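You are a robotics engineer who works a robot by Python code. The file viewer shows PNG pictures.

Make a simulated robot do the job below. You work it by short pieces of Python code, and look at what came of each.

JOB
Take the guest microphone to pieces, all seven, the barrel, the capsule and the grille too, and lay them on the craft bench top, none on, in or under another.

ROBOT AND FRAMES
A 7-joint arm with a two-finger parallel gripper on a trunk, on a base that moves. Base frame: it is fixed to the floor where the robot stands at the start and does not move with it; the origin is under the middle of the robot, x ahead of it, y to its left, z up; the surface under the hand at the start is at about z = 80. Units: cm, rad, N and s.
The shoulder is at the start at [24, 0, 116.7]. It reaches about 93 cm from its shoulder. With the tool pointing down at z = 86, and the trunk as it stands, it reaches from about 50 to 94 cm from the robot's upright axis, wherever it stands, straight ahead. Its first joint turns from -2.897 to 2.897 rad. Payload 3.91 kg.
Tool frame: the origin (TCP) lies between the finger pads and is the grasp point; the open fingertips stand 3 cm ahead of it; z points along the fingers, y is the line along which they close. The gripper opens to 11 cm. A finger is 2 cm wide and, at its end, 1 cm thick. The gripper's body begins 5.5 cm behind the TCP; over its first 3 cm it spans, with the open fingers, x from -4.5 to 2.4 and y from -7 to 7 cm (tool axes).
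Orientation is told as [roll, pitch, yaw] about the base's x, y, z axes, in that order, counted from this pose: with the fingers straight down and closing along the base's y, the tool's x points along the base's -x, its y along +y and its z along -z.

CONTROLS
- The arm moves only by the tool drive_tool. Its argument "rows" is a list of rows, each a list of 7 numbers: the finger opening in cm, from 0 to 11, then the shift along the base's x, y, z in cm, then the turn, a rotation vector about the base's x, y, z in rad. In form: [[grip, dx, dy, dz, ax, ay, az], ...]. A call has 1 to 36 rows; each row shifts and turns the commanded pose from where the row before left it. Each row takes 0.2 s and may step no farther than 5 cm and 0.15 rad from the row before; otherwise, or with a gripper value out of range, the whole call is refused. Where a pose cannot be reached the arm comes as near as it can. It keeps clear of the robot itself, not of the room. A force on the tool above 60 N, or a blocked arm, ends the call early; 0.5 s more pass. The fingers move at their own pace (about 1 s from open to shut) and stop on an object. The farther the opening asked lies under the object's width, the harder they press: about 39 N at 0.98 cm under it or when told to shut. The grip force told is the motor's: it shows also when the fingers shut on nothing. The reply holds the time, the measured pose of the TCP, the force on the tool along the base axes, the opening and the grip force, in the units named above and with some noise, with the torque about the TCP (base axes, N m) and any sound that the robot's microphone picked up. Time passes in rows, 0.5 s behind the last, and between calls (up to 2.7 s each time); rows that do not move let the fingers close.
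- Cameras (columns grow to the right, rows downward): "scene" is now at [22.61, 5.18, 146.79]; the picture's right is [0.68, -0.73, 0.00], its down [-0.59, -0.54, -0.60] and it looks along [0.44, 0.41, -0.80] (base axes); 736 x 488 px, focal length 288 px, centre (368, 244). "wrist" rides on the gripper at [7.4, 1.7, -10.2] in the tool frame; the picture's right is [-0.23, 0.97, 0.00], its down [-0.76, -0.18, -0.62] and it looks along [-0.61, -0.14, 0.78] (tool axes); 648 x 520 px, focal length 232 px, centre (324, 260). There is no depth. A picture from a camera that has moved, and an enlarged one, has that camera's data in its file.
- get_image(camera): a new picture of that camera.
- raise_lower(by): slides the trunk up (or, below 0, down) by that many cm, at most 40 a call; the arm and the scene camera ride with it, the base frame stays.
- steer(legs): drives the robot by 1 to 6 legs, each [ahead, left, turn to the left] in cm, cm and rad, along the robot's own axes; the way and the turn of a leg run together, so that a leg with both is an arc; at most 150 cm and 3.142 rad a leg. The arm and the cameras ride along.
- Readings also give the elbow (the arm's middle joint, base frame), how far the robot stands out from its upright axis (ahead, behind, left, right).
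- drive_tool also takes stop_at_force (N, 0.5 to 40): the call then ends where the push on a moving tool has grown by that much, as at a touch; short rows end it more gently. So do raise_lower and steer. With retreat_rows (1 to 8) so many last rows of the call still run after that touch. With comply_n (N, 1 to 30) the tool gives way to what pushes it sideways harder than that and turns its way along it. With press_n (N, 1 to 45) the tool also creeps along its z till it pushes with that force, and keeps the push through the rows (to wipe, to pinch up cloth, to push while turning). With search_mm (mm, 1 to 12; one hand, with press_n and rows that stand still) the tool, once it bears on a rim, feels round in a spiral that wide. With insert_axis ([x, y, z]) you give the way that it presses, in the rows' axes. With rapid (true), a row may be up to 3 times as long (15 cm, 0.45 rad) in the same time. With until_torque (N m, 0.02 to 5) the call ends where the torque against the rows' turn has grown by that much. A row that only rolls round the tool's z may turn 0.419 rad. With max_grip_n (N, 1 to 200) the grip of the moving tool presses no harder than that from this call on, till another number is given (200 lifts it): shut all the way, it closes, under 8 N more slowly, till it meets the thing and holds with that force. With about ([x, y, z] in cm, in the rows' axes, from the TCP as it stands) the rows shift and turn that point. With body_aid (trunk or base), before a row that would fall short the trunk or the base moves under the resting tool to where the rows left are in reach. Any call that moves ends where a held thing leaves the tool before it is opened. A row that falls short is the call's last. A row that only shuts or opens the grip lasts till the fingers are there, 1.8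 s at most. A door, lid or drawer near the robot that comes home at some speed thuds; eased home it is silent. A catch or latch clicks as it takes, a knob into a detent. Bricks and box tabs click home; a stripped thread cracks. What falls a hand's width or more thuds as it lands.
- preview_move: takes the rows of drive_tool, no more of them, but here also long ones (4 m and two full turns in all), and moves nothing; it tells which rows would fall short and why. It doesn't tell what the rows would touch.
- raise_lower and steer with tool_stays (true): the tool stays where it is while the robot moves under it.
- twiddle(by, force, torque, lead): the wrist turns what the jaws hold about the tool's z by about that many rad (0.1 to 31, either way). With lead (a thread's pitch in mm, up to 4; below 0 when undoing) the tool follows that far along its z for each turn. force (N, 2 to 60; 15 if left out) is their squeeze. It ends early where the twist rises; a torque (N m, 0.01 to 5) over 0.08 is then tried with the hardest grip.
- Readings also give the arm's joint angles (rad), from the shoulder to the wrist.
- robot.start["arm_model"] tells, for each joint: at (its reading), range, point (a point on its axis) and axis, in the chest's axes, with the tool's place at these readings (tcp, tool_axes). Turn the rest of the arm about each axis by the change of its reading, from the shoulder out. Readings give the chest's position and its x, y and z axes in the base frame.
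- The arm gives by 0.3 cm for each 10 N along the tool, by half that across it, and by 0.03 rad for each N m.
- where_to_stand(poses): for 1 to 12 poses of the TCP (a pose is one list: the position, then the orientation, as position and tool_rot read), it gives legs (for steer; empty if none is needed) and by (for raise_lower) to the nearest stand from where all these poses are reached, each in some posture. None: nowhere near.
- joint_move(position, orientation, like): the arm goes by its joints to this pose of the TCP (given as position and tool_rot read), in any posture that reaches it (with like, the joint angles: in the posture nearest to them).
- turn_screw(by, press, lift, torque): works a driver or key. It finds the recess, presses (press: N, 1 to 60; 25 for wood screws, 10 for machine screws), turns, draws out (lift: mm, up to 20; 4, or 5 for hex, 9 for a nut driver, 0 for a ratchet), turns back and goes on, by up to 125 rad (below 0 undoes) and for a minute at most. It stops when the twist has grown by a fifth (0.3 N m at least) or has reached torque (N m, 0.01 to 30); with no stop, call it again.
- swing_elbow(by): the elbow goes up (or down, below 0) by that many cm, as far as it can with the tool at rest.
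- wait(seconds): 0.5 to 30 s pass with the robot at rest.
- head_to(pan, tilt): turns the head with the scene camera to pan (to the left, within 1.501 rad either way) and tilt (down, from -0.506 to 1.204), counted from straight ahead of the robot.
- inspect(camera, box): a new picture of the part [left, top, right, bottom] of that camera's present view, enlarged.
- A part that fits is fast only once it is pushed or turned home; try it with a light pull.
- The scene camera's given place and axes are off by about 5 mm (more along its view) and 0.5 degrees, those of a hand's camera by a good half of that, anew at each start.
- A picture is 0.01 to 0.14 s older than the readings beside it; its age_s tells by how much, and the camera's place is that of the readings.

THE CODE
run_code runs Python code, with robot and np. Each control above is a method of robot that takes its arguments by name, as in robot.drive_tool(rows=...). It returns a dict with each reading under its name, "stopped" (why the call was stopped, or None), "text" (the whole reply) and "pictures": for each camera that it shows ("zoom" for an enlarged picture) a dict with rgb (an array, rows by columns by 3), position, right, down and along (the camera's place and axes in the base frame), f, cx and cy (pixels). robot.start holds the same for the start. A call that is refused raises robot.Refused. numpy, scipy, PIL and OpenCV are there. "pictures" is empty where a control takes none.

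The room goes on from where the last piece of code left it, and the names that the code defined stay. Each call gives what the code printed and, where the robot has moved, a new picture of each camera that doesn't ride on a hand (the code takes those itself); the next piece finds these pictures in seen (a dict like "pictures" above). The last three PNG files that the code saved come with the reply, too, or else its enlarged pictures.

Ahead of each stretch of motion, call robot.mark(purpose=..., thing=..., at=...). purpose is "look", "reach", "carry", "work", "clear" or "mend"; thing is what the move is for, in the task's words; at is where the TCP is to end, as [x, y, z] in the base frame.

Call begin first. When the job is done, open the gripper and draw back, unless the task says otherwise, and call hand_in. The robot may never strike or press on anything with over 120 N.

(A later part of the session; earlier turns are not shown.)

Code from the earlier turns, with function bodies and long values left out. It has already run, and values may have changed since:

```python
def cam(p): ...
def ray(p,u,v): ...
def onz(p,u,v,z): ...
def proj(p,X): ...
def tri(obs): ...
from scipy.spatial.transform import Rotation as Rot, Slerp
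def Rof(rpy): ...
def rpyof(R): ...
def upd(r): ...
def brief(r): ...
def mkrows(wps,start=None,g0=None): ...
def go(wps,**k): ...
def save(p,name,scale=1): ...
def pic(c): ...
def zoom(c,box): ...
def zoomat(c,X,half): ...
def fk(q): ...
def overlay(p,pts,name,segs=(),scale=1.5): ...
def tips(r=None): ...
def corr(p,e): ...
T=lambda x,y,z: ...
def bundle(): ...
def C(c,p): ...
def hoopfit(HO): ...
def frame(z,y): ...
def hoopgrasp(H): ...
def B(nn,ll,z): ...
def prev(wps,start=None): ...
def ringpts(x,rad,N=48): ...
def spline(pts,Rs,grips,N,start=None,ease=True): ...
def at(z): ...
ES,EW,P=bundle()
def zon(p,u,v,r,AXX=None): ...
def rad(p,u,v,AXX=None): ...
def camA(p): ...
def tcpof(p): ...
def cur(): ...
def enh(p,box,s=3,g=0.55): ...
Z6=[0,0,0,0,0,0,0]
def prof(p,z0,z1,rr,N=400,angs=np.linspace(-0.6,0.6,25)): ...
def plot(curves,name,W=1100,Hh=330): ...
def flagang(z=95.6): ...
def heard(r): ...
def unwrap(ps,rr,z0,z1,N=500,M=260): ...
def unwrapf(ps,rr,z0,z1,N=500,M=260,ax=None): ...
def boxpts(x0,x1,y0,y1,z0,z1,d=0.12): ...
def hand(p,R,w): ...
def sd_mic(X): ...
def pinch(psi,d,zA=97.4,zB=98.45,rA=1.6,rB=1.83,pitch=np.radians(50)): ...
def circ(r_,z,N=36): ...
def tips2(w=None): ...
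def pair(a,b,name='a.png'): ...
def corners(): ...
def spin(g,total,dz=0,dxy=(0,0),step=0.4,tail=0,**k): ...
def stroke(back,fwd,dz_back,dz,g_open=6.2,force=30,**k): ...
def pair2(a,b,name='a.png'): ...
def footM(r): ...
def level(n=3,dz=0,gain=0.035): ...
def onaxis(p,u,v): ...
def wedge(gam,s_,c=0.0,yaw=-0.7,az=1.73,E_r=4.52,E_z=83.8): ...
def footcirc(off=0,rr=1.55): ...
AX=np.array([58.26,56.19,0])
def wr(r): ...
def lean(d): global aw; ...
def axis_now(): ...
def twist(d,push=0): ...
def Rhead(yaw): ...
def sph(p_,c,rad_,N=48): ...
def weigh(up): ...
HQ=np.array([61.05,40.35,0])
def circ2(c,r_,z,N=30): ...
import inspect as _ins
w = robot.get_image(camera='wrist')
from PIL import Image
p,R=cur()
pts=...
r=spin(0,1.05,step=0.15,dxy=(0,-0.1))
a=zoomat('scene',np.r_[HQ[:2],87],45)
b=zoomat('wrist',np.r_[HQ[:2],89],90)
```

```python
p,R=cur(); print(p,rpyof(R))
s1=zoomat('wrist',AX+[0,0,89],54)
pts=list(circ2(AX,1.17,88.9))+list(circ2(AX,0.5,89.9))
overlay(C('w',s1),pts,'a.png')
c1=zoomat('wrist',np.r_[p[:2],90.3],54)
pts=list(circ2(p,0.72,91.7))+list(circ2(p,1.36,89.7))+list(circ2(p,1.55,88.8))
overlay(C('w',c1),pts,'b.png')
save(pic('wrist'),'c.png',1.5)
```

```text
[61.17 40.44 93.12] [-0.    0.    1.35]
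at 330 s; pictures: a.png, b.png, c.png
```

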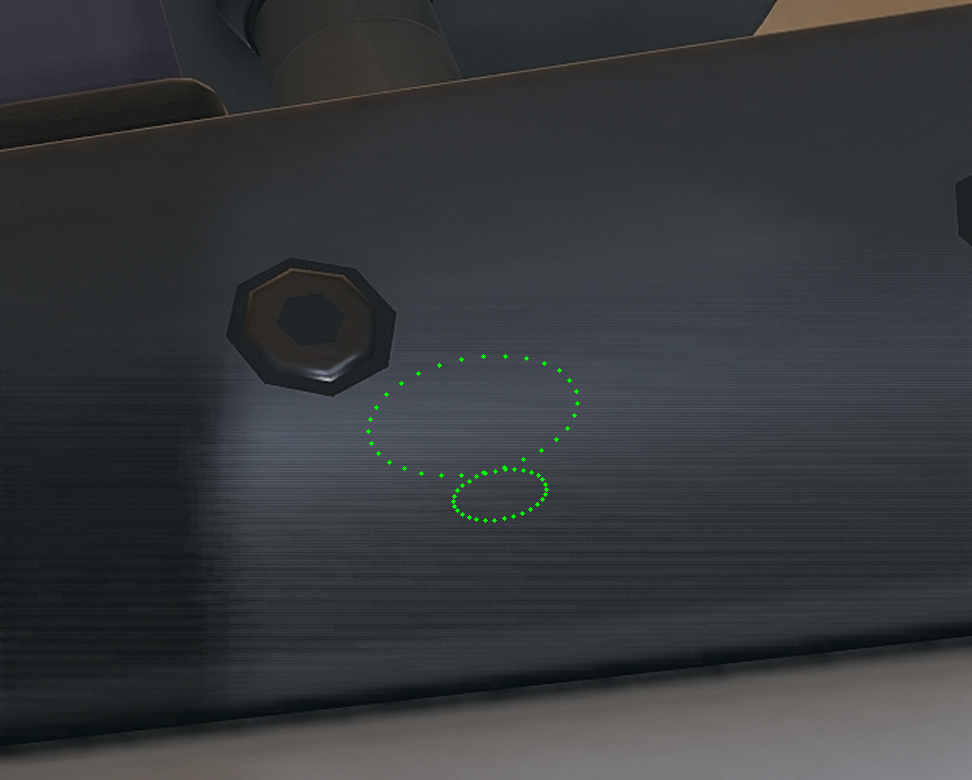

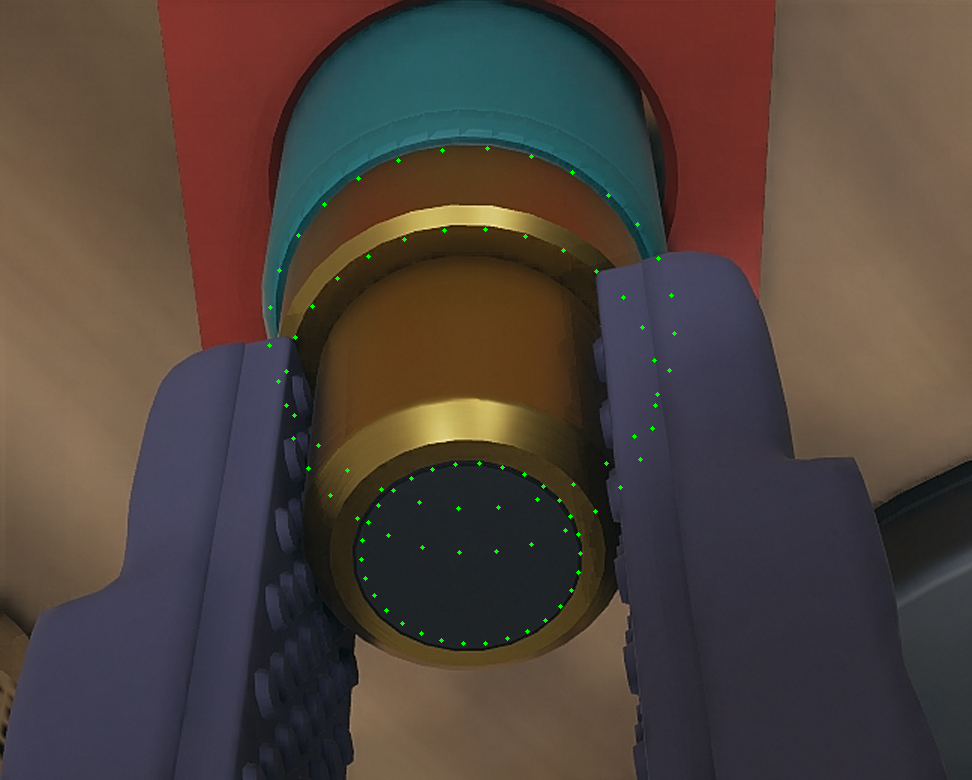

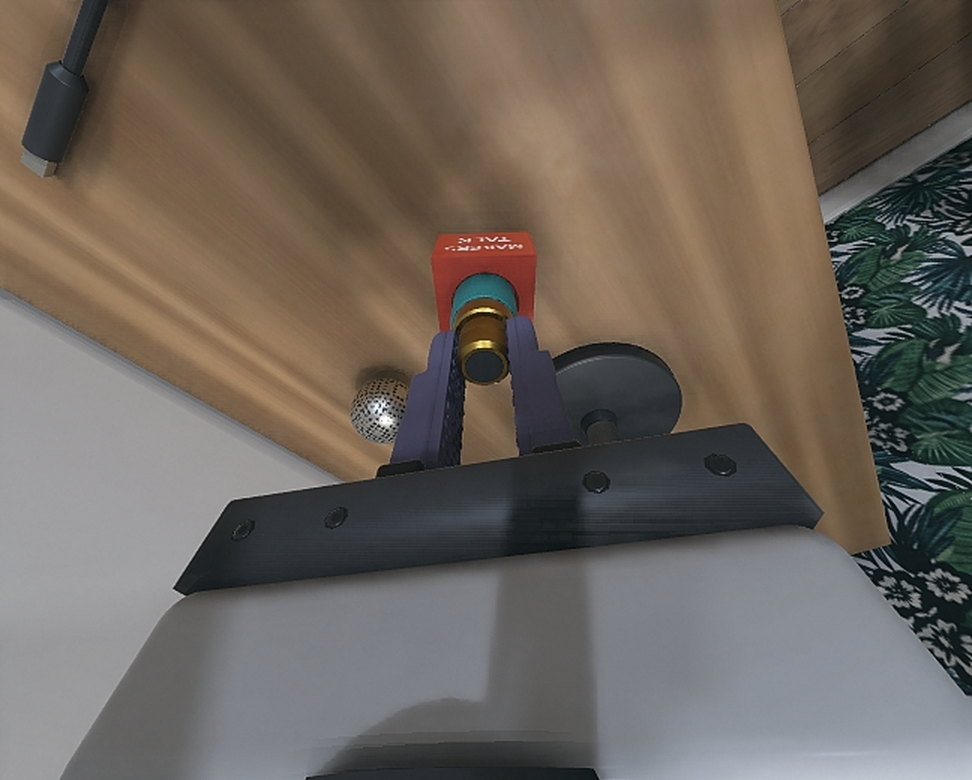

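```python
pw=C('w',w['pictures']['wrist'])
pts=list(circ2(AX,1.17,88.9))+list(circ2(AX,0.5,89.9))+list(circ2(AX,6.6,82.0,60))
overlay(pw,pts,'t.png',scale=6)
im=Image.open('t.png').crop((400*6,60*6,580*6,220*6)); im.save('a.png')
```

```text
at 330 s; pictures: a.png
```

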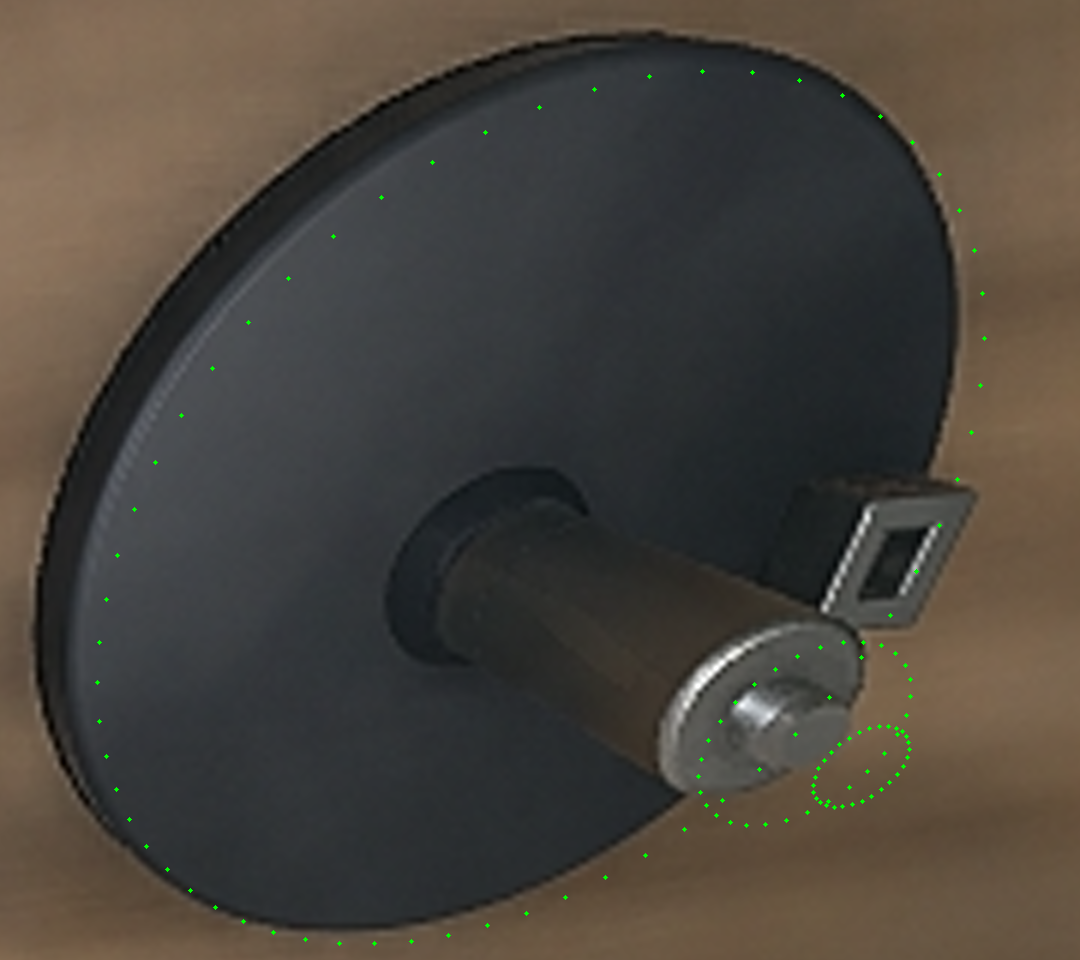

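```python
p,R=cur()
pc=C('w',pic('wrist'))
for T in [(61,42,104.8),(60.8,44,104.8),(60.5,47,104.8)]:
    q=dict(pc); q['position']=np.array(pc['position'])+np.array(T)-p
    print(T,proj(q,AX+[0,0,89.5]))
robot.mark(purpose="carry",thing="barrel",at=[58.2,55.8,103.3])
rows,Ps,RR=spline([(61.15,40.6,97.5),(61.0,41.8,102.5),(60.8,44,104.8)],[(1,Rof([0,0,1.35]))],[(0,0),(1,0)],10)
r=upd(robot.drive_tool(rows=rows)); brief(r)
s2=zoomat('wrist',AX+[0,0,88],54)
pts=list(circ2(AX,1.17,88.9))+list(circ2(AX,0.5,89.9))
overlay(C('w',s2),pts,'a.png')
w2=pic('wrist'); save(w2,'c.png',1.5)
```

```text
(61, 42, 104.8) [386.87 255.72]
(60.8, 44, 104.8) [381.1  245.48]
(60.5, 47, 104.8) [371.66 228.71]
max step 1.63 0.0 knots [0.   0.34 0.75 1.  ]
t 332.8 pos [60.73, 43.7, 104.09] rot [0.001, 0.002, 1.351] F [-0.7, -1.0, -2.7] T [0.03, 0.03, 0.01] w 2.05 ff 30.4 stop None
  q [0.168, 1.873, -1.573, 1.948, -1.29, 1.463, -2.728] elbow [64.27, 7.78, 127.28]
  > joints allow a turn about the tool's z of: [5.76, -0.175]
at 333 s; pictures: scene, a.png, c.png
```

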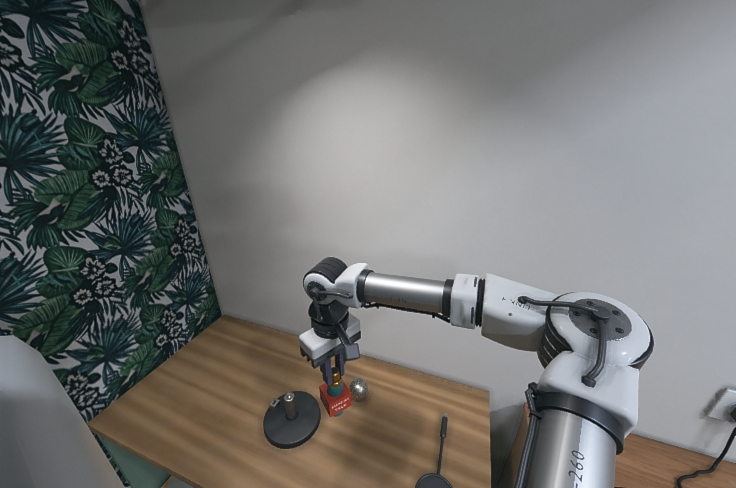

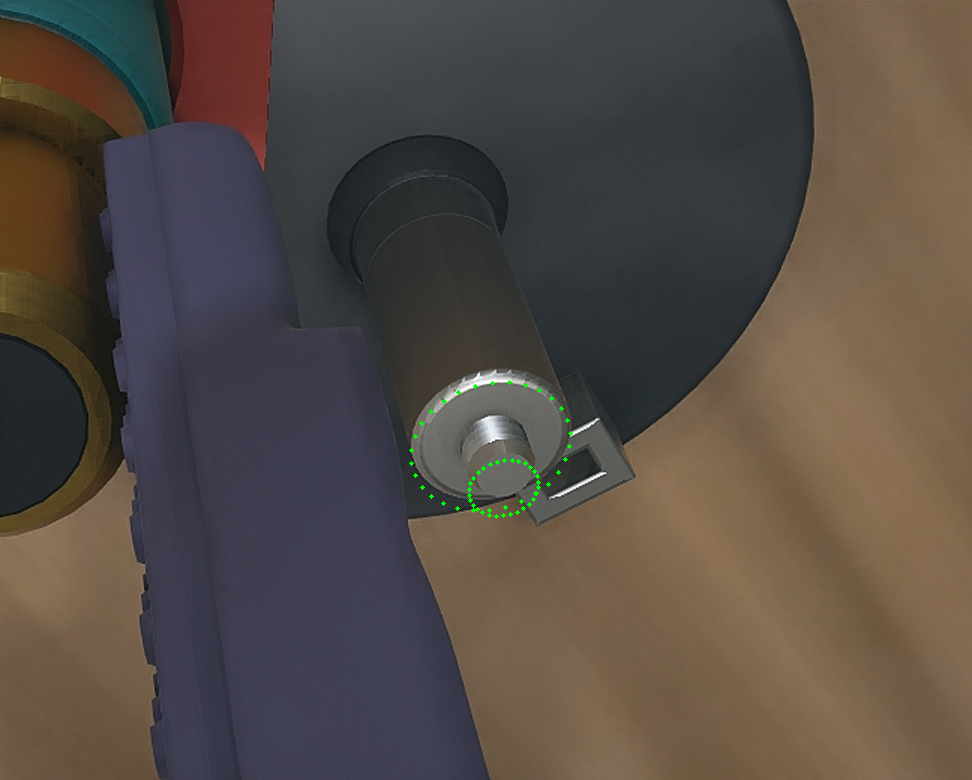

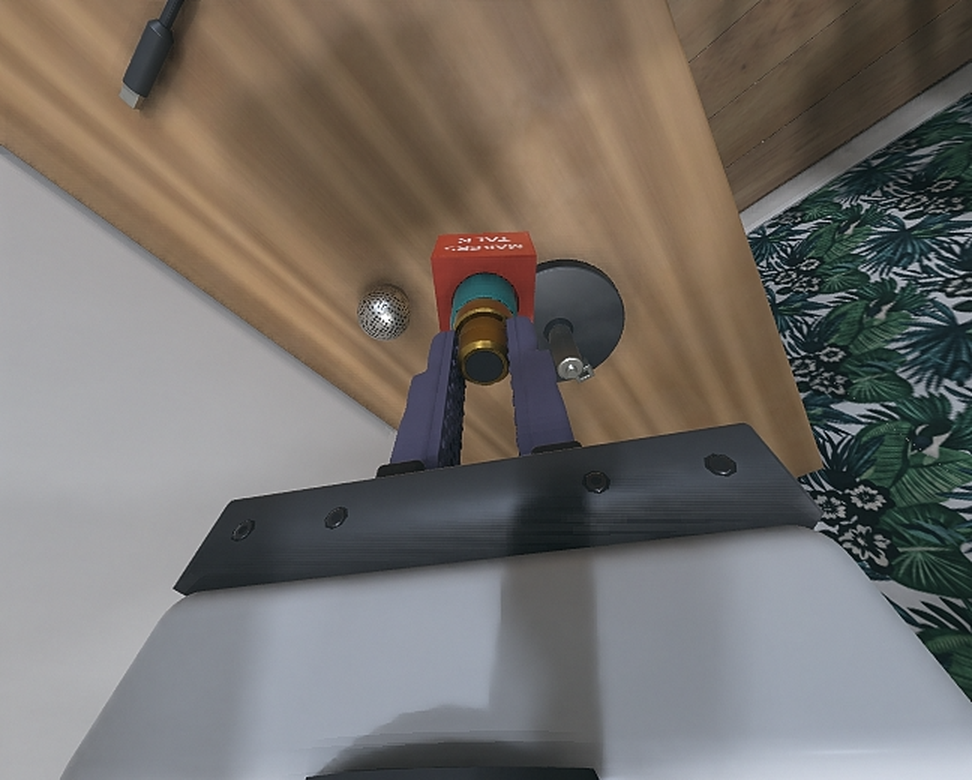

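```python
def un(u,v,s,o=(0,0)): return ((u+o[0]+0.5)/s-0.5,(v+o[1]+0.5)/s-0.5)
p2=C('w',s2)
for nm,a_,b_ in [('rim',(761,706.5),(491,434.5)),('stud',(808,738),(504,474))]:
    A=un(*a_,6,(2400,360)); Bq=un(*b_,1.5)
    try: print(nm,tri([(pw,*A),(p2,*Bq)]))
    except Exception as e: print(e)
    for z in (88.2,88.5,88.9,89.3,89.9): print('  ',z,onz(pw,*A,z),onz(p2,*Bq,z))
print(cur(), p2['position'], pw['position'])
s3=zoomat('scene',AX+[0,0,86],35)
pts=list(circ2(AX,1.17,88.9))+list(circ2(AX,0.5,89.9))+list(circ2(AX,6.6,82.0,60))
overlay(C('s',s3),pts,'a.png')
```

```text
rim (array([58.28, 56.81, 87.56]), [array([ 2.4, -0.2]), array([-4.3, -4.9])])
   88.2 [58.13 56.06 88.2 ] [58.2  56.49 88.2 ]
   88.5 [58.04 55.79 88.5 ] [58.19 56.26 88.5 ]
   88.9 [57.93 55.43 88.9 ] [58.18 55.96 88.9 ]
   89.3 [57.82 55.08 89.3 ] [58.16 55.65 89.3 ]
   89.9 [57.65 54.54 89.9 ] [58.14 55.19 89.9 ]
stud (array([58.29, 56.68, 88.7 ]), [array([ 3.2, -0.3]), array([-5.6, -6. ])])
   88.2 [58.48 56.93 88.2 ] [58.24 57.3  88.2 ]
   88.5 [58.39 56.64 88.5 ] [58.23 57.06 88.5 ]
   88.9 [58.27 56.27 88.9 ] [58.21 56.74 88.9 ]
   89.3 [58.15 55.89 89.3 ] [58.2  56.42 89.3 ]
   89.9 [57.96 55.33 89.9 ] [58.18 55.95 89.9 ]
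(array([ 60.72,  43.77, 104.21]), array([[-0.22, -0.98,  0.  ],
       [-0.98,  0.22, -0.  ],
       [-0.  , -0.  , -1.  ]])) [ 57.28  36.66 114.1 ] [ 52.99  39.9  106.37]
at 333 s; pictures: a.png
```

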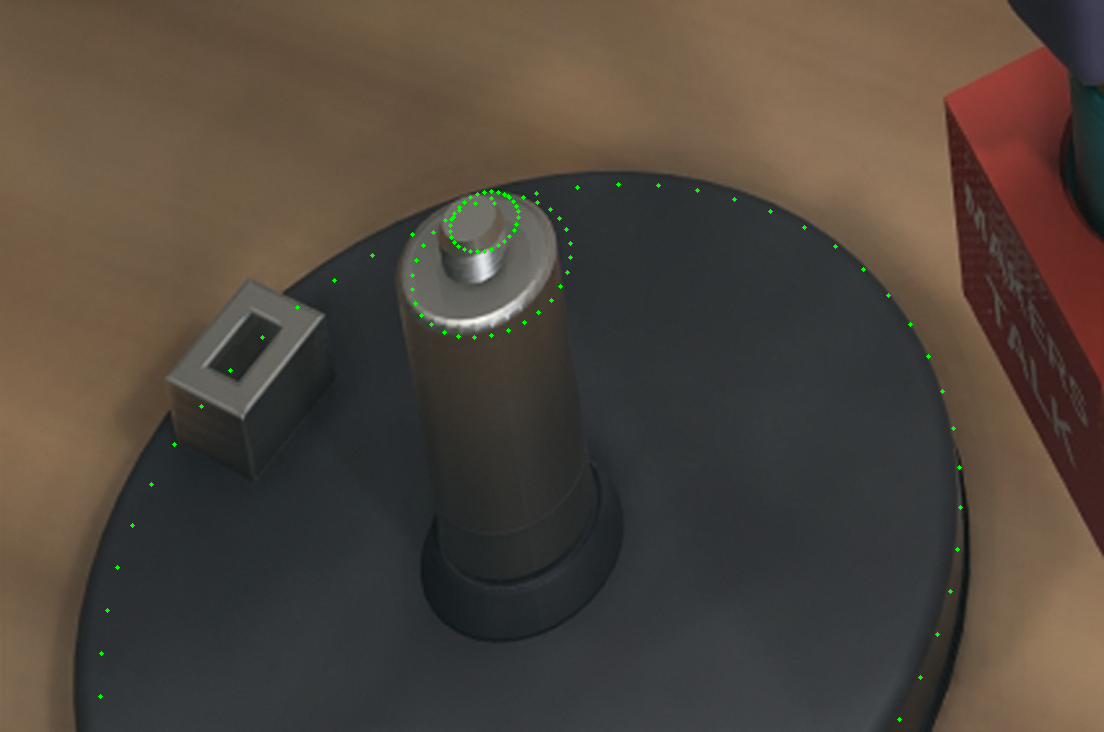

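```python
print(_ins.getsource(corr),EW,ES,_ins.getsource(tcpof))
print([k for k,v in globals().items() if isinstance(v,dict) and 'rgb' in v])
z2=zoomat('wrist',AX+[0,0,82],70)
pts=list(circ2(AX,6.7,80.0,60))+list(circ2(AX,6.7,81.8,60))+list(circ2(AX,1.6,82.2))
overlay(C('w',z2),pts,'a.png')
pts=list(circ2(AX,6.7,80.0,60))+list(circ2(AX,6.7,81.8,60))+list(circ2(AX,1.6,82.2))
overlay(pw,pts,'t.png',scale=6)
im=Image.open('t.png').crop((400*6,60*6,580*6,220*6)); im.save('b.png')
```

```text
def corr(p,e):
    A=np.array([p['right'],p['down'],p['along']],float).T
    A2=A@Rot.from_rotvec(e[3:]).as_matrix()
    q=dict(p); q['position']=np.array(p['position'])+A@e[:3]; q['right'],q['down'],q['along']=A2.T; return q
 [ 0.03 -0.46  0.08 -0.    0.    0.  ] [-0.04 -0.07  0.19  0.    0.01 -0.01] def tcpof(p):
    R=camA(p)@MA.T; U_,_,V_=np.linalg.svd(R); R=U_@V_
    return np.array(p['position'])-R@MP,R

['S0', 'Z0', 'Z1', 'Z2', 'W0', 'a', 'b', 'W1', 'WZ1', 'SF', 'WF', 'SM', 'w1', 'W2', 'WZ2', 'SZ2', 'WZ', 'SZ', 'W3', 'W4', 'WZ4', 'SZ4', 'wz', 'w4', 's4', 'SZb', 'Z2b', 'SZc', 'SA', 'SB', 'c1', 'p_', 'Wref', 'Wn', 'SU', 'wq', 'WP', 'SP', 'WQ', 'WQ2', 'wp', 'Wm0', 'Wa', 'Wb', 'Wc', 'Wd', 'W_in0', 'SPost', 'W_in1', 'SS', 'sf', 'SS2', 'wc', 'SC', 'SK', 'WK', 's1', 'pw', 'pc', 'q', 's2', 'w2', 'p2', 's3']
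at 333 s; pictures: a.png, b.png
```

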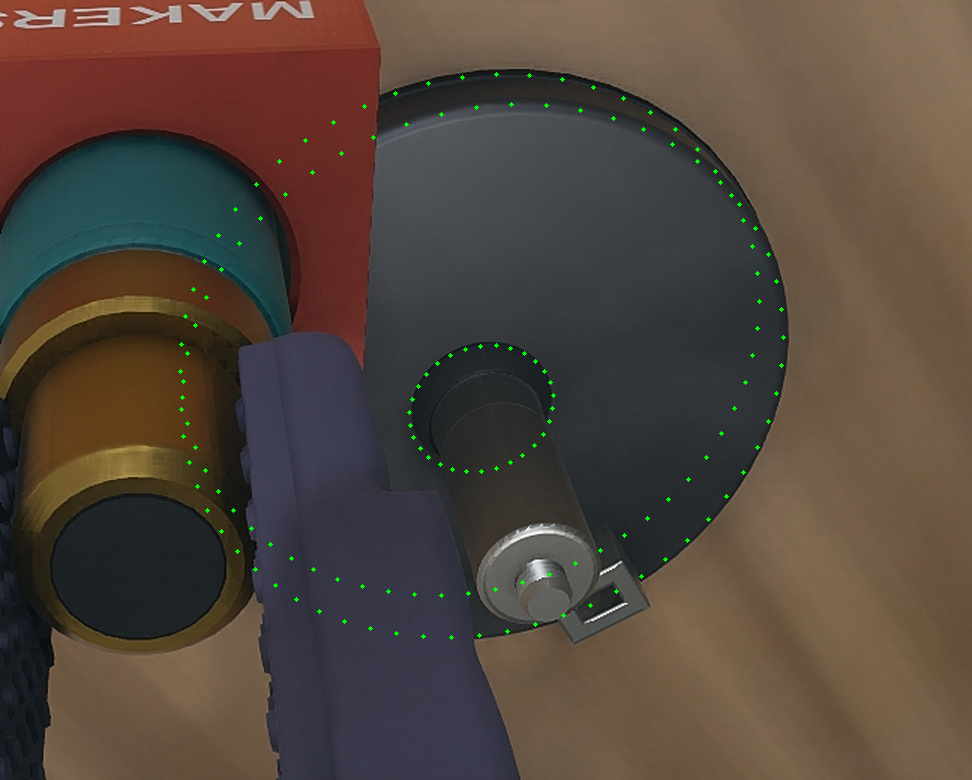

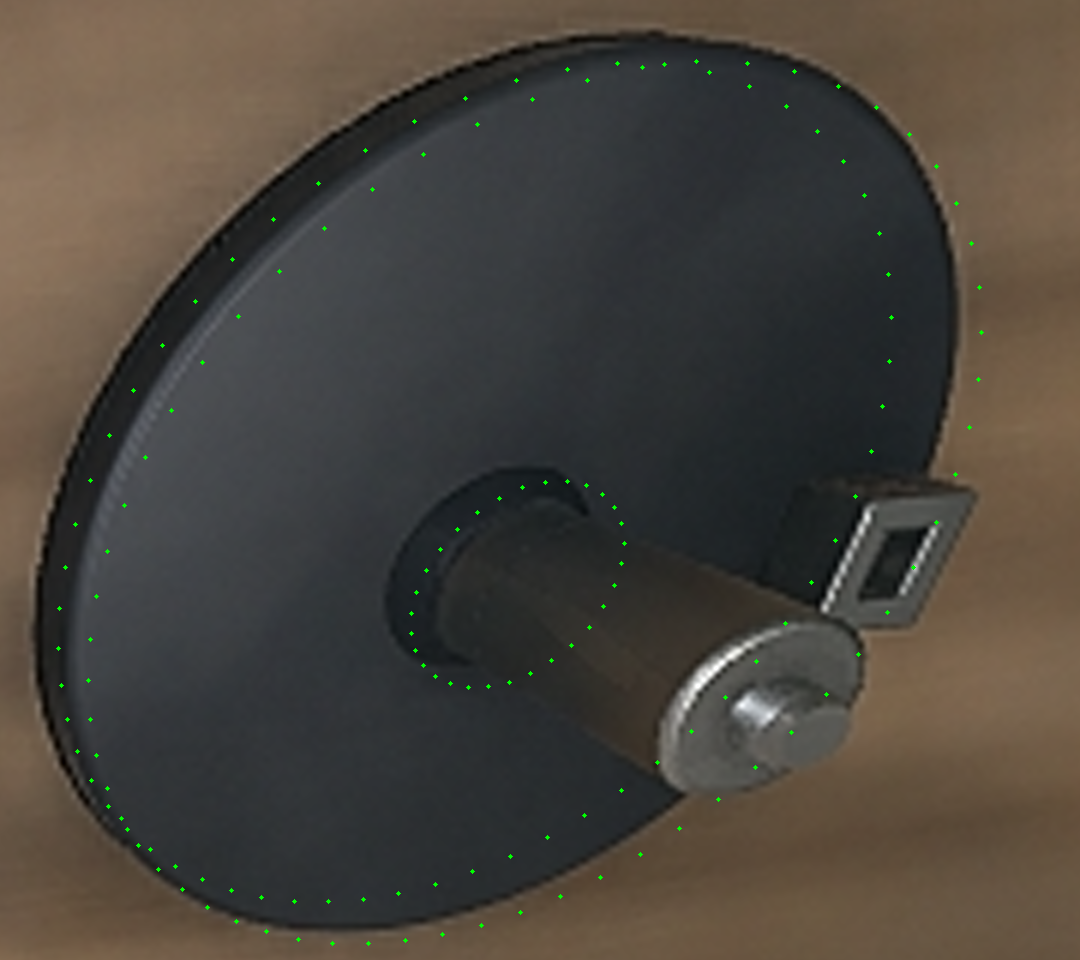

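```python
def curm(n=6):
    L=[cur() for i in range(n)]
    P=np.array([l[0] for l in L]); return P.mean(0),Rot.from_matrix([l[1] for l in L]).mean().as_matrix(),P.std(0)
p,R,sd=curm(); print(p,sd,rpyof(R))
rows,Ps,RR=spline([(59.5,50,104.3),(58.25,56.15,103.8)],[(1,Rof([0,0,1.35]))],[(0,0),(1,0)],9,start=(p,R))
r=upd(robot.drive_tool(rows=rows+[Z6])); brief(r)
p,R,sd=curm(); print(p,sd,Rot.from_matrix(R@Rof([0,0,1.35]).T).as_rotvec()*1000)
z2=zoomat('wrist',AX+[0,0,84],70)
pts=list(circ2(AX,6.8,80.0,60))+list(circ2(AX,6.8,81.8,60))+list(circ2(AX,1.6,82.2))
overlay(C('w',z2),pts,'a.png')
s3=zoomat('scene',AX+[0,0,91],35)
pts=list(circ2(AX,1.17,88.9))+list(circ2(p,1.55,p[2]-13.15))
overlay(C('s',s3),pts,'b.png')
```

```text
[ 60.72  43.77 104.21] [0. 0. 0.] [-0.   -0.    1.35]
max step 1.76 0.0 knots [0.  0.5 1. ]
t 335.0 pos [58.29, 56.16, 103.57] rot [0.001, 0.002, 1.351] F [-0.1, 0.0, -1.5] T [-0.01, 0.02, 0.02] w 2.05 ff 30.4 stop None
  q [-0.195, 1.836, -1.639, 1.627, -1.307, 1.492, -2.69] elbow [63.47, 20.32, 126.0]
  > joints allow a turn about the tool's z of: [5.76, -0.349]
[ 58.26  56.19 103.63] [0. 0. 0.] [-2.94 -1.36  2.64]
at 335 s; pictures: scene, a.png, b.png
```

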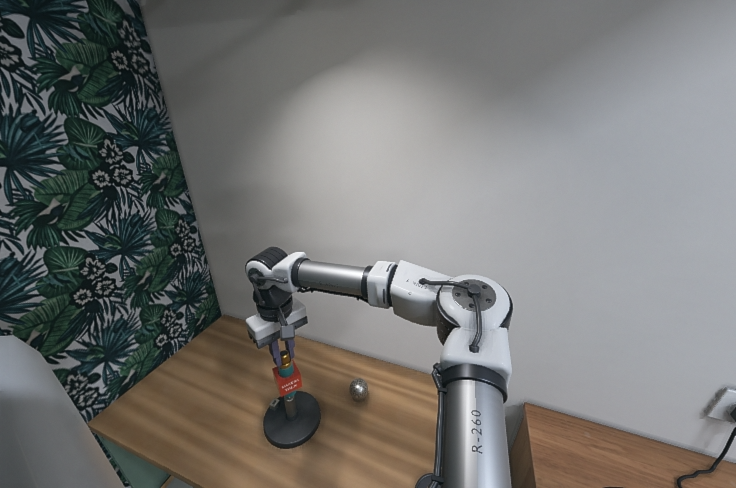

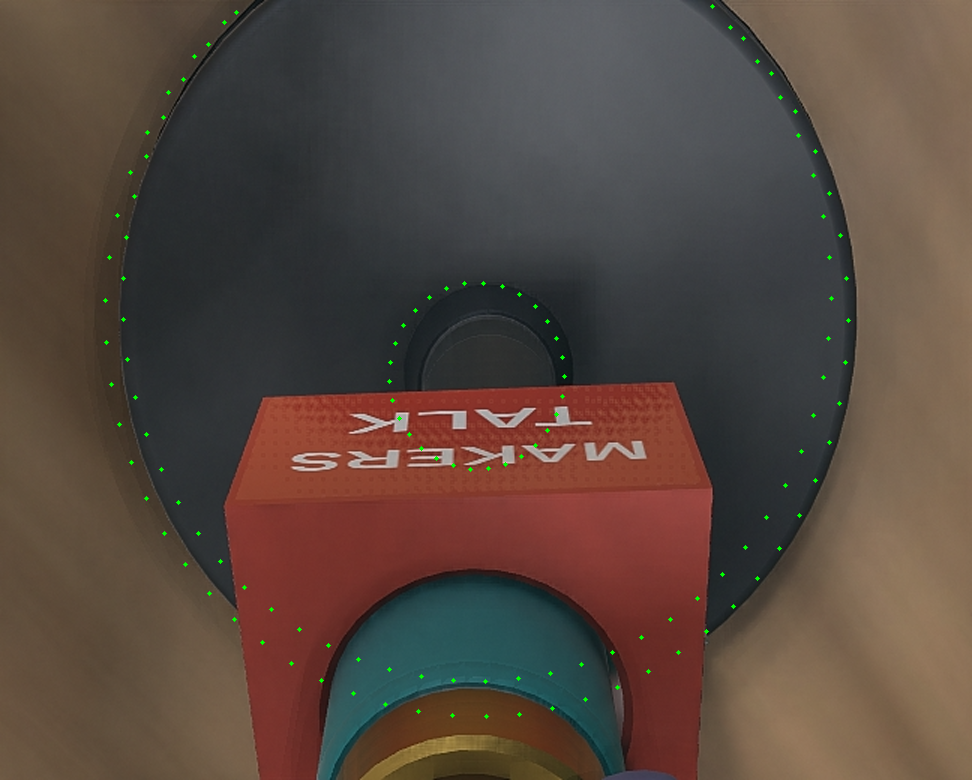

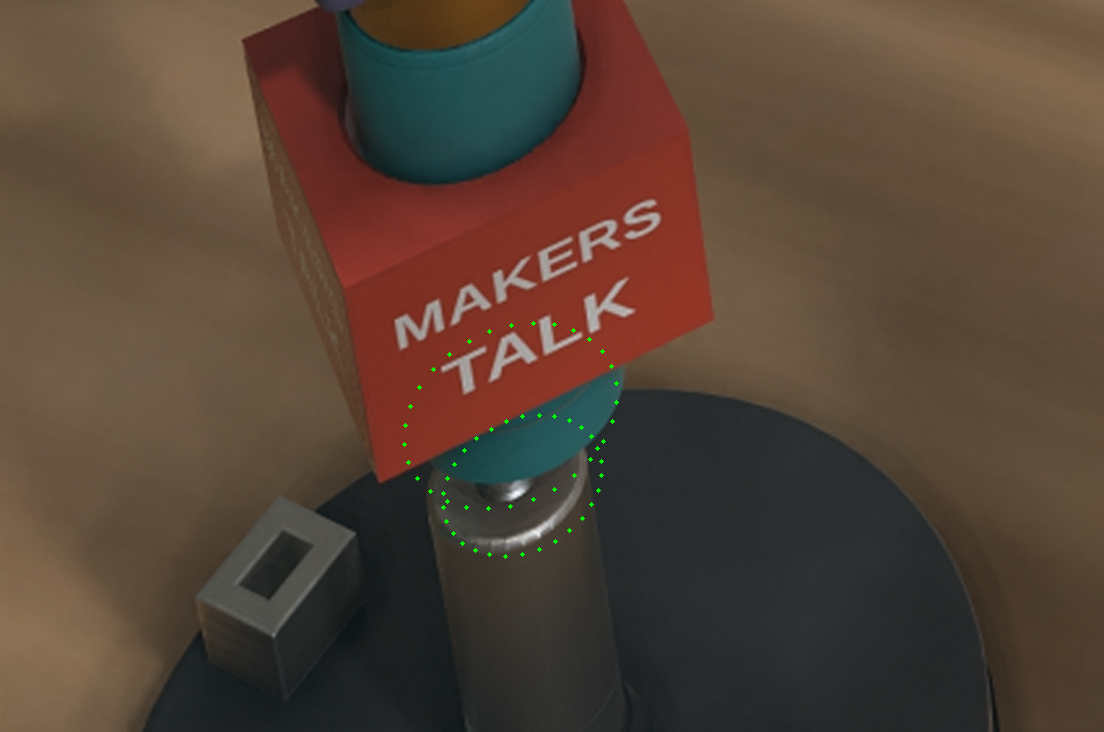

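```python
s4=zoomat('scene',AX+[0,0,94],50)
save(s4,'a.png',1.5)
s5=zoomat('scene',AX+[0,0,90],16); save(s5,'b.png',1.5)
print(s5['position'])
```

```text
[ 30.65  15.6  151.1 ]
at 335 s; pictures: a.png, b.png
```

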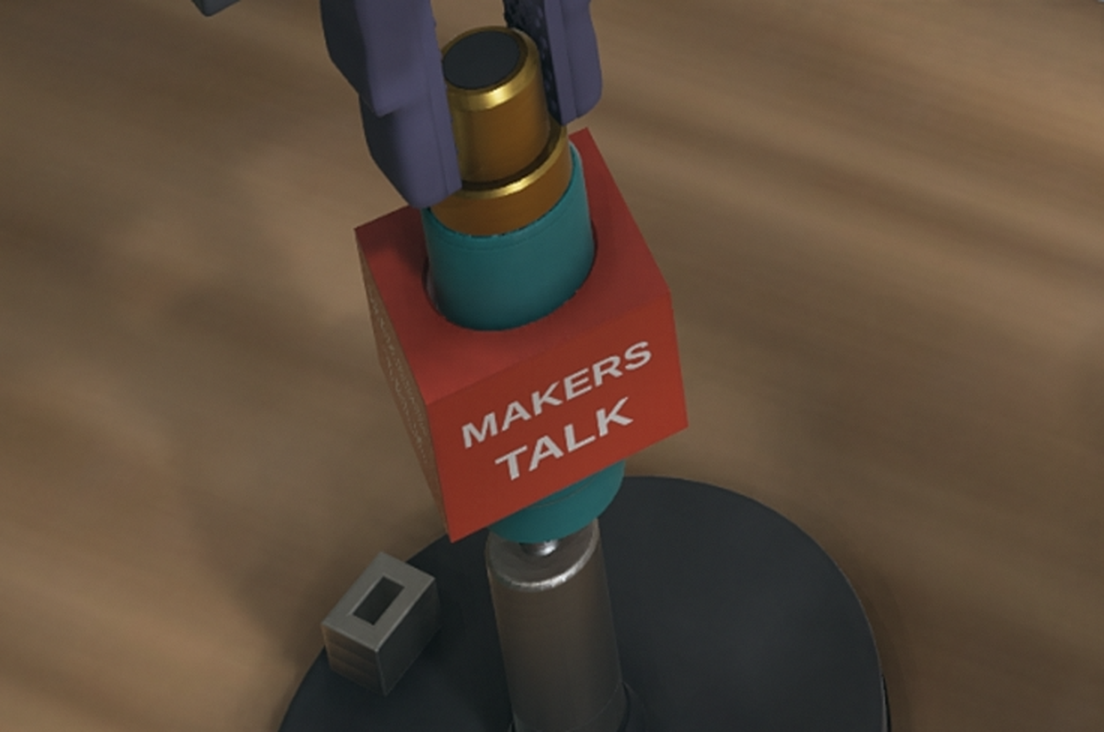

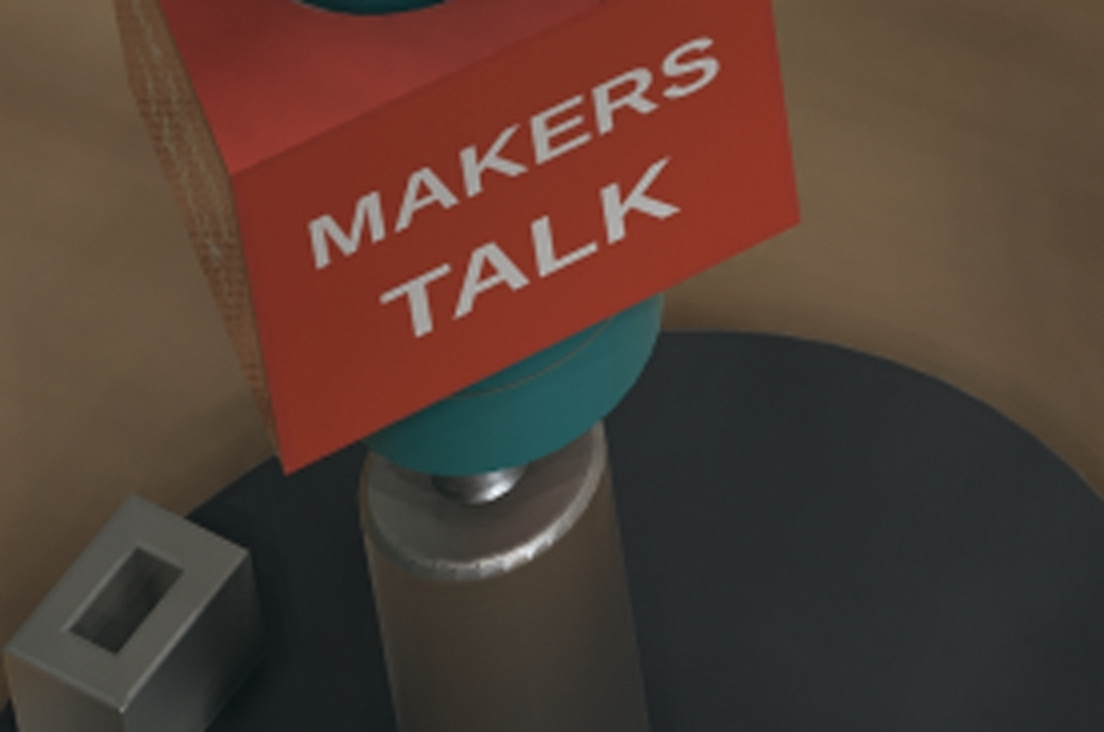

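```python
from scipy.optimize import least_squares
def fitc(pc,uv,z,r=None,s=1.5):
    P=np.array([onz(pc,*un(u,v,s),z) for u,v in uv])[:,:2]
    f=lambda x: np.linalg.norm(P-x[:2],axis=1)-(x[2] if r is None else r)
    x0=np.r_[AX[:2],1.4] if r is None else AX[:2].copy()
    o=least_squares(f,x0); return o.x.round(3),np.abs(o.fun).max().round(3)
c5=C('s',s5); c4=C('s',s4)
foot=[(368,440),(400,462),(440,473),(480,474),(520,466),(560,449),(600,420),(630,388),(652,350),(662,315)]
rim=[(366,458),(360,490),(368,530),(395,563),(440,582),(480,582),(520,567),(560,538),(590,500),(607,455),(604,425)]
print('foot',fitc(c5,foot,90.48),fitc(c5,foot,90.48,1.55))
print('rim',fitc(c5,rim,88.78),fitc(c5,rim,88.5))
print('cap',onz(c4,*un(482,59,1.5),103.63-1.42))
teal=[(424,212),(440,228),(465,237),(495,237),(525,228),(555,209),(575,185),(581,160)]
print('teal top',fitc(c4,teal,103.63-13.15+8.9))
print('boss',fitc(C('s',s3),[(0,0)]*3,82.2) if 0 else '')
```

```text
foot (array([58.6 , 56.39,  1.54]), np.float64(0.009)) (array([58.6, 56.4]), np.float64(0.009))
rim (array([58.22, 56.48,  1.18]), np.float64(0.028)) (array([58.34, 56.67,  1.19]), np.float64(0.028))
cap [ 58.78  56.7  102.21]
teal top (array([58.62, 56.48,  1.59]), np.float64(0.012))
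boss
at 335 s; pictures: none, as the robot has not moved
```

```python
rows=[[0,-0.17,0.06,-0.1,0,0,0],[0,-0.16,0.06,-0.15,0,0,0]]+[[0,0,0,-0.15,0,0,0]]*9
r=upd(robot.drive_tool(rows=rows,stop_at_force=3)); brief(r)
s5=zoomat('scene',AX+[0,0,90],16); save(s5,'b.png',1.5)
z2=zoomat('wrist',AX+[0,0,92],110); save(z2,'a.png',1.2)
print(cur())
```

```text
t 337.6 pos [58.04, 56.54, 102.33] rot [0.001, 0.002, 1.351] F [1.7, 2.6, -4.5] T [0.01, 0.02, 0.01] w 2.05 ff 30.4 stop stopped in row 10: the force on the tool changed by as much as was asked; the commanded pose now lies on the row's line, as far along as the tool got
  q [-0.204, 1.831, -1.667, 1.632, -1.316, 1.464, -2.681] elbow [63.24, 20.73, 125.97]
  > joints allow a turn about the tool's z of: [5.76, -0.349]
  > stopped in row 10: the force on the tool changed by as much as was asked; the commanded pose now lies on the row's line, as far along as the tool got
(array([ 57.97,  56.49, 102.41]), array([[-0.22, -0.98, -0.  ],
       [-0.98,  0.22, -0.  ],
       [ 0.  , -0.  , -1.  ]]))
at 338 s; pictures: scene, b.png, a.png
```

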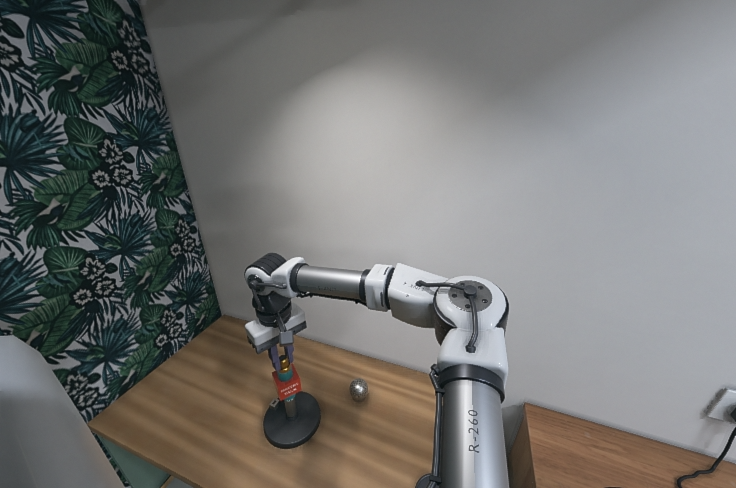

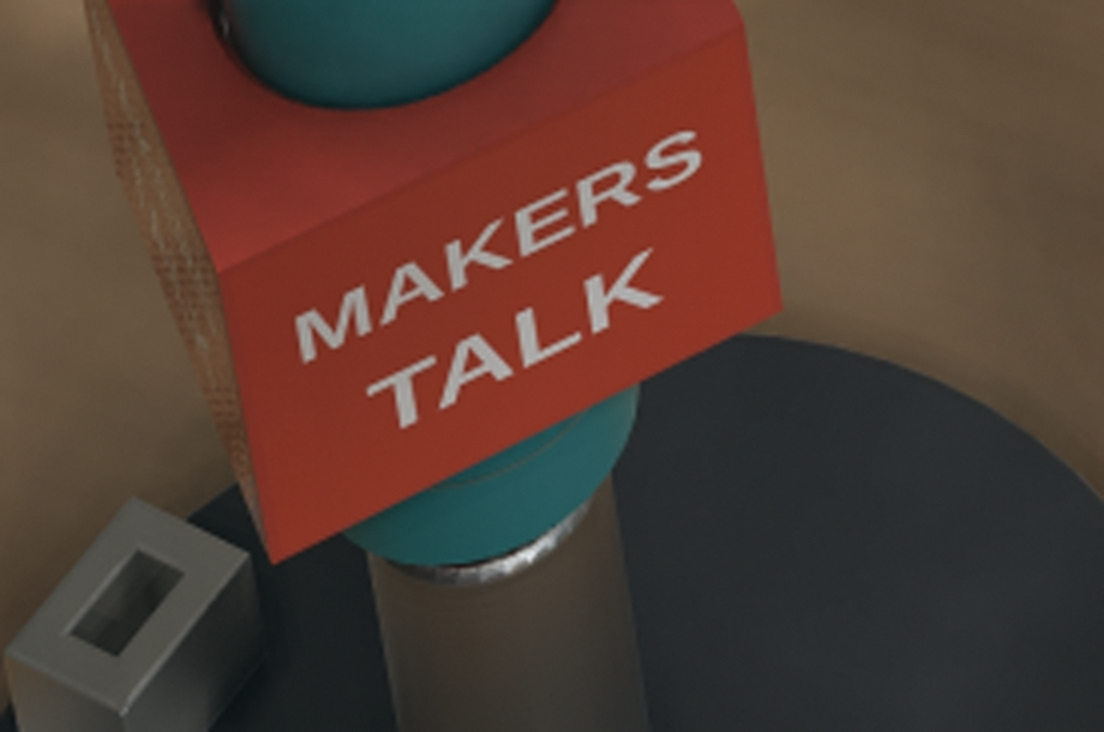

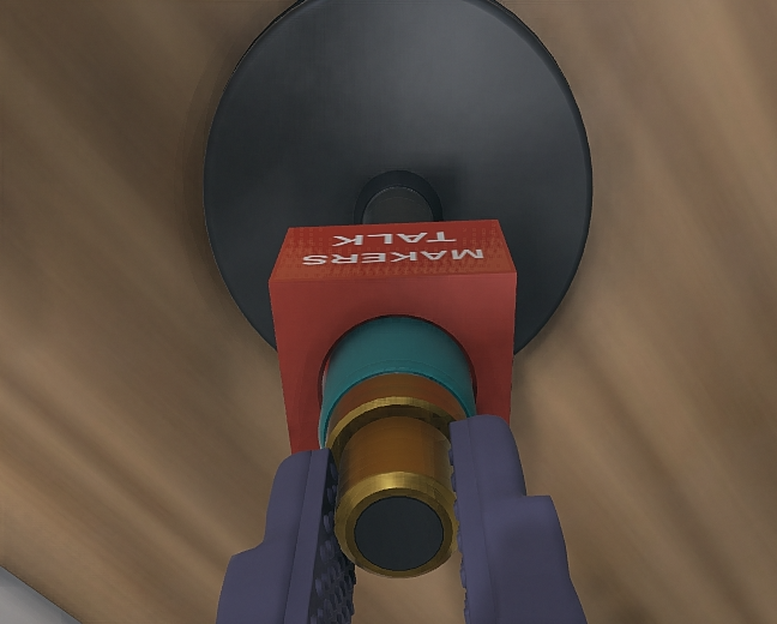

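```python
robot.mark(purpose="work",thing="barrel",at=[58.05,56.5,102.2])
upd(robot.drive_tool(rows=[[0,0.03,0.04,-0.22,0,0,0]]))
r=spin(0,-5.1,dz=-0.12,tail=3,until_torque=0.2)
s5=zoomat('scene',AX+[0,0,94],45); save(s5,'b.png',1.2)
print(cur())
```

```text
t 341.5 pos [57.95, 56.39, 102.36] rot [0.006, 0.003, 2.536] F [-4.7, -0.6, -0.5] T [-0.02, -0.03, 0.04] w 2.05 ff 30.7 stop None
  q [-0.225, 1.941, -1.782, 1.63, -1.203, 1.356, 2.381] elbow [61.92, 21.02, 129.33]
  > mean force: [-4.07, -1.26, -1.13]
  > joints allow a turn about the tool's z of: [0.698, -5.411]
(array([ 57.91,  56.39, 102.27]), array([[ 0.82, -0.57, -0.  ],
       [-0.57, -0.82, -0.  ],
       [ 0.  ,  0.  , -1.  ]]))
at 342 s; pictures: scene, b.png
```

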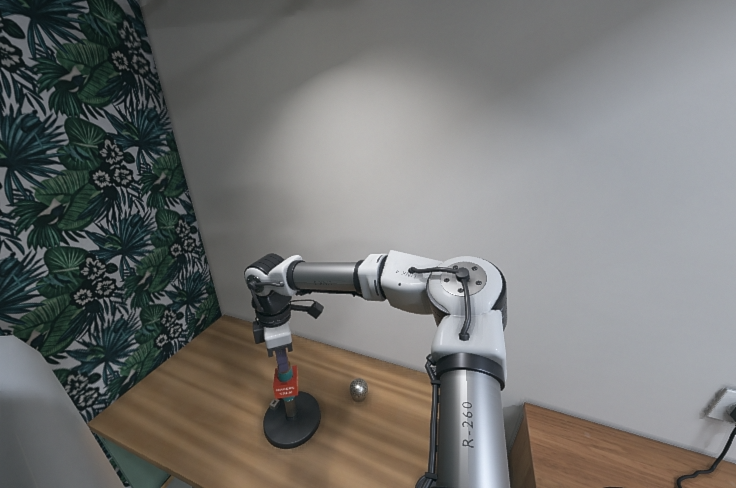

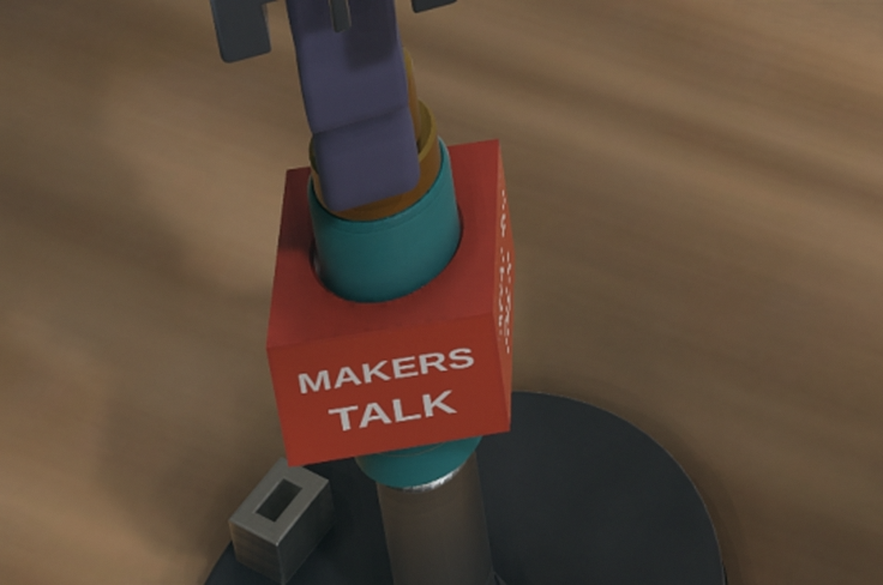

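```python
robot.mark(purpose="work",thing="capsule",at=[57.9,56.4,104.5])
rows=[[0,-0.07,-0.02,0.1,0,0,0]]+[[0,0,0,0.14,0,0,0]]*5+[Z6]*3
r=upd(robot.drive_tool(rows=rows)); brief(r)
s5=zoomat('scene',AX+[0,0,94],45); save(s5,'b.png',1.2)
p,R=cur(); print(p)
z2=zoomat('wrist',p+[0,0,-3],70); save(z2,'a.png',1.2)
```

```text
t 343.4 pos [58.13, 56.36, 103.14] rot [-0.004, 0.003, 2.536] F [1.0, -0.2, 1.1] T [0.0, 0.0, -0.03] w 2.05 ff 30.5 stop None
  q [-0.209, 1.901, -1.716, 1.634, -1.25, 1.414, 2.4] elbow [62.41, 20.65, 128.19]
  > mean force: [0.03, -0.15, -0.34]
  > joints allow a turn about the tool's z of: [0.698, -5.411]
  > heard: pop
[ 57.83  56.28 103.16]
at 343 s; pictures: scene, b.png, a.png
```

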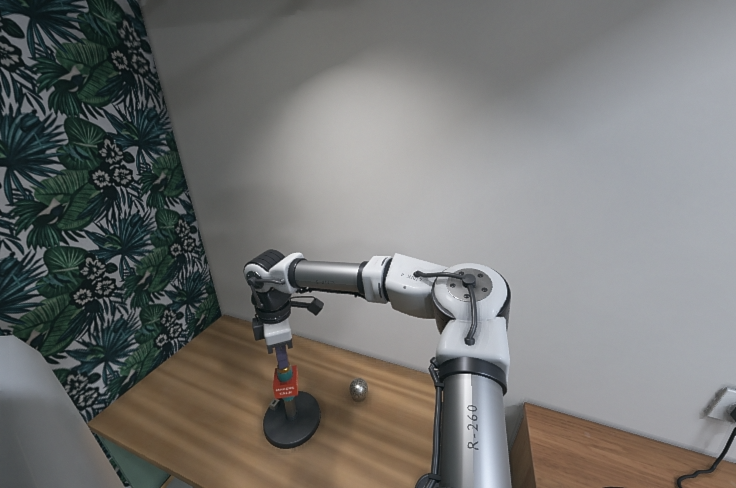

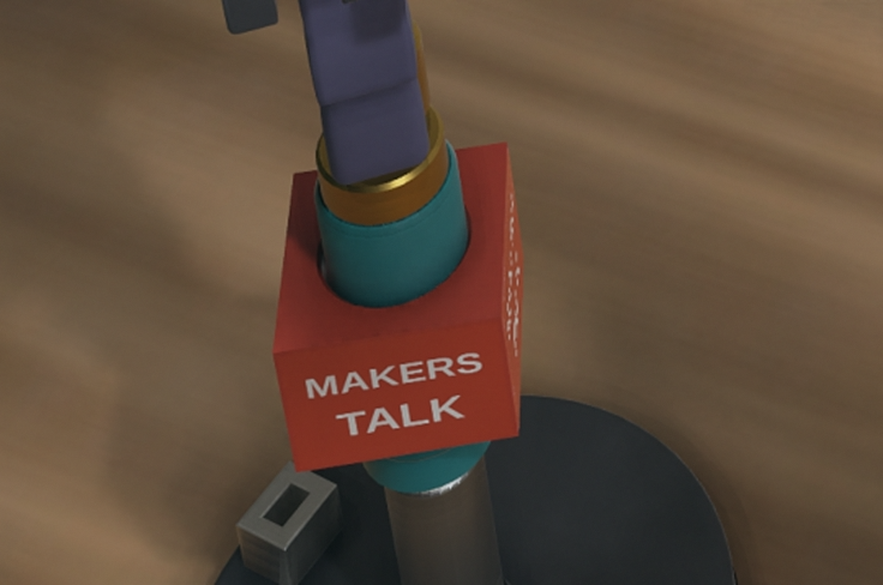

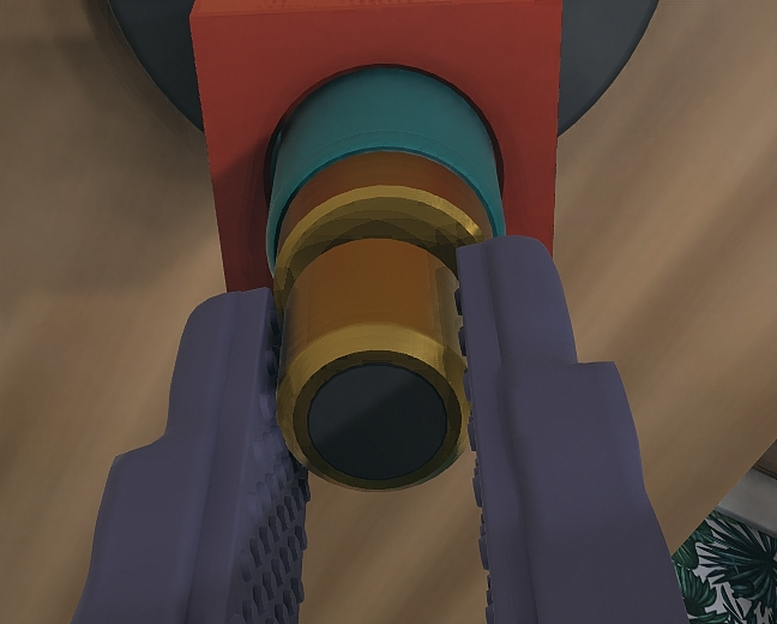

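```python
robot.mark(purpose="carry",thing="capsule",at=[62,52,106])
p,R=cur()
r=upd(robot.drive_tool(rows=[[0,0,0,0.5,0,0,0],[0,0,0,0.8,0,0,0],[0,0,0,0.9,0,0,0],[0,0.4,-0.5,0.6,0,0,0.1],[0,1.0,-1.2,0.2,0,0,0.14],[0,1.2,-1.4,0,0,0,0.14],[0,0.8,-1.0,0,0,0,0.14]])); brief(r)
p,R=cur(); print(p)
s5=zoomat('scene',(p+AX+[0,0,90])/2,45); save(s5,'b.png',1.5)
z2=zoomat('wrist',p+[0,0,-5],100); save(z2,'a.png',1.5)
```

```text
t 345.2 pos [61.43, 52.24, 106.02] rot [0.003, 0.003, 3.057] F [0.2, 0.1, -0.3] T [-0.01, 0.02, 0.0] w 2.05 ff 30.7 stop None
  q [-0.073, 1.897, -1.621, 1.672, -1.251, 1.496, 1.81] elbow [63.77, 16.39, 128.33]
  > joints allow a turn about the tool's z of: [1.222, -4.712]
[ 61.43  52.22 106.06]
at 345 s; pictures: scene, b.png, a.png
```

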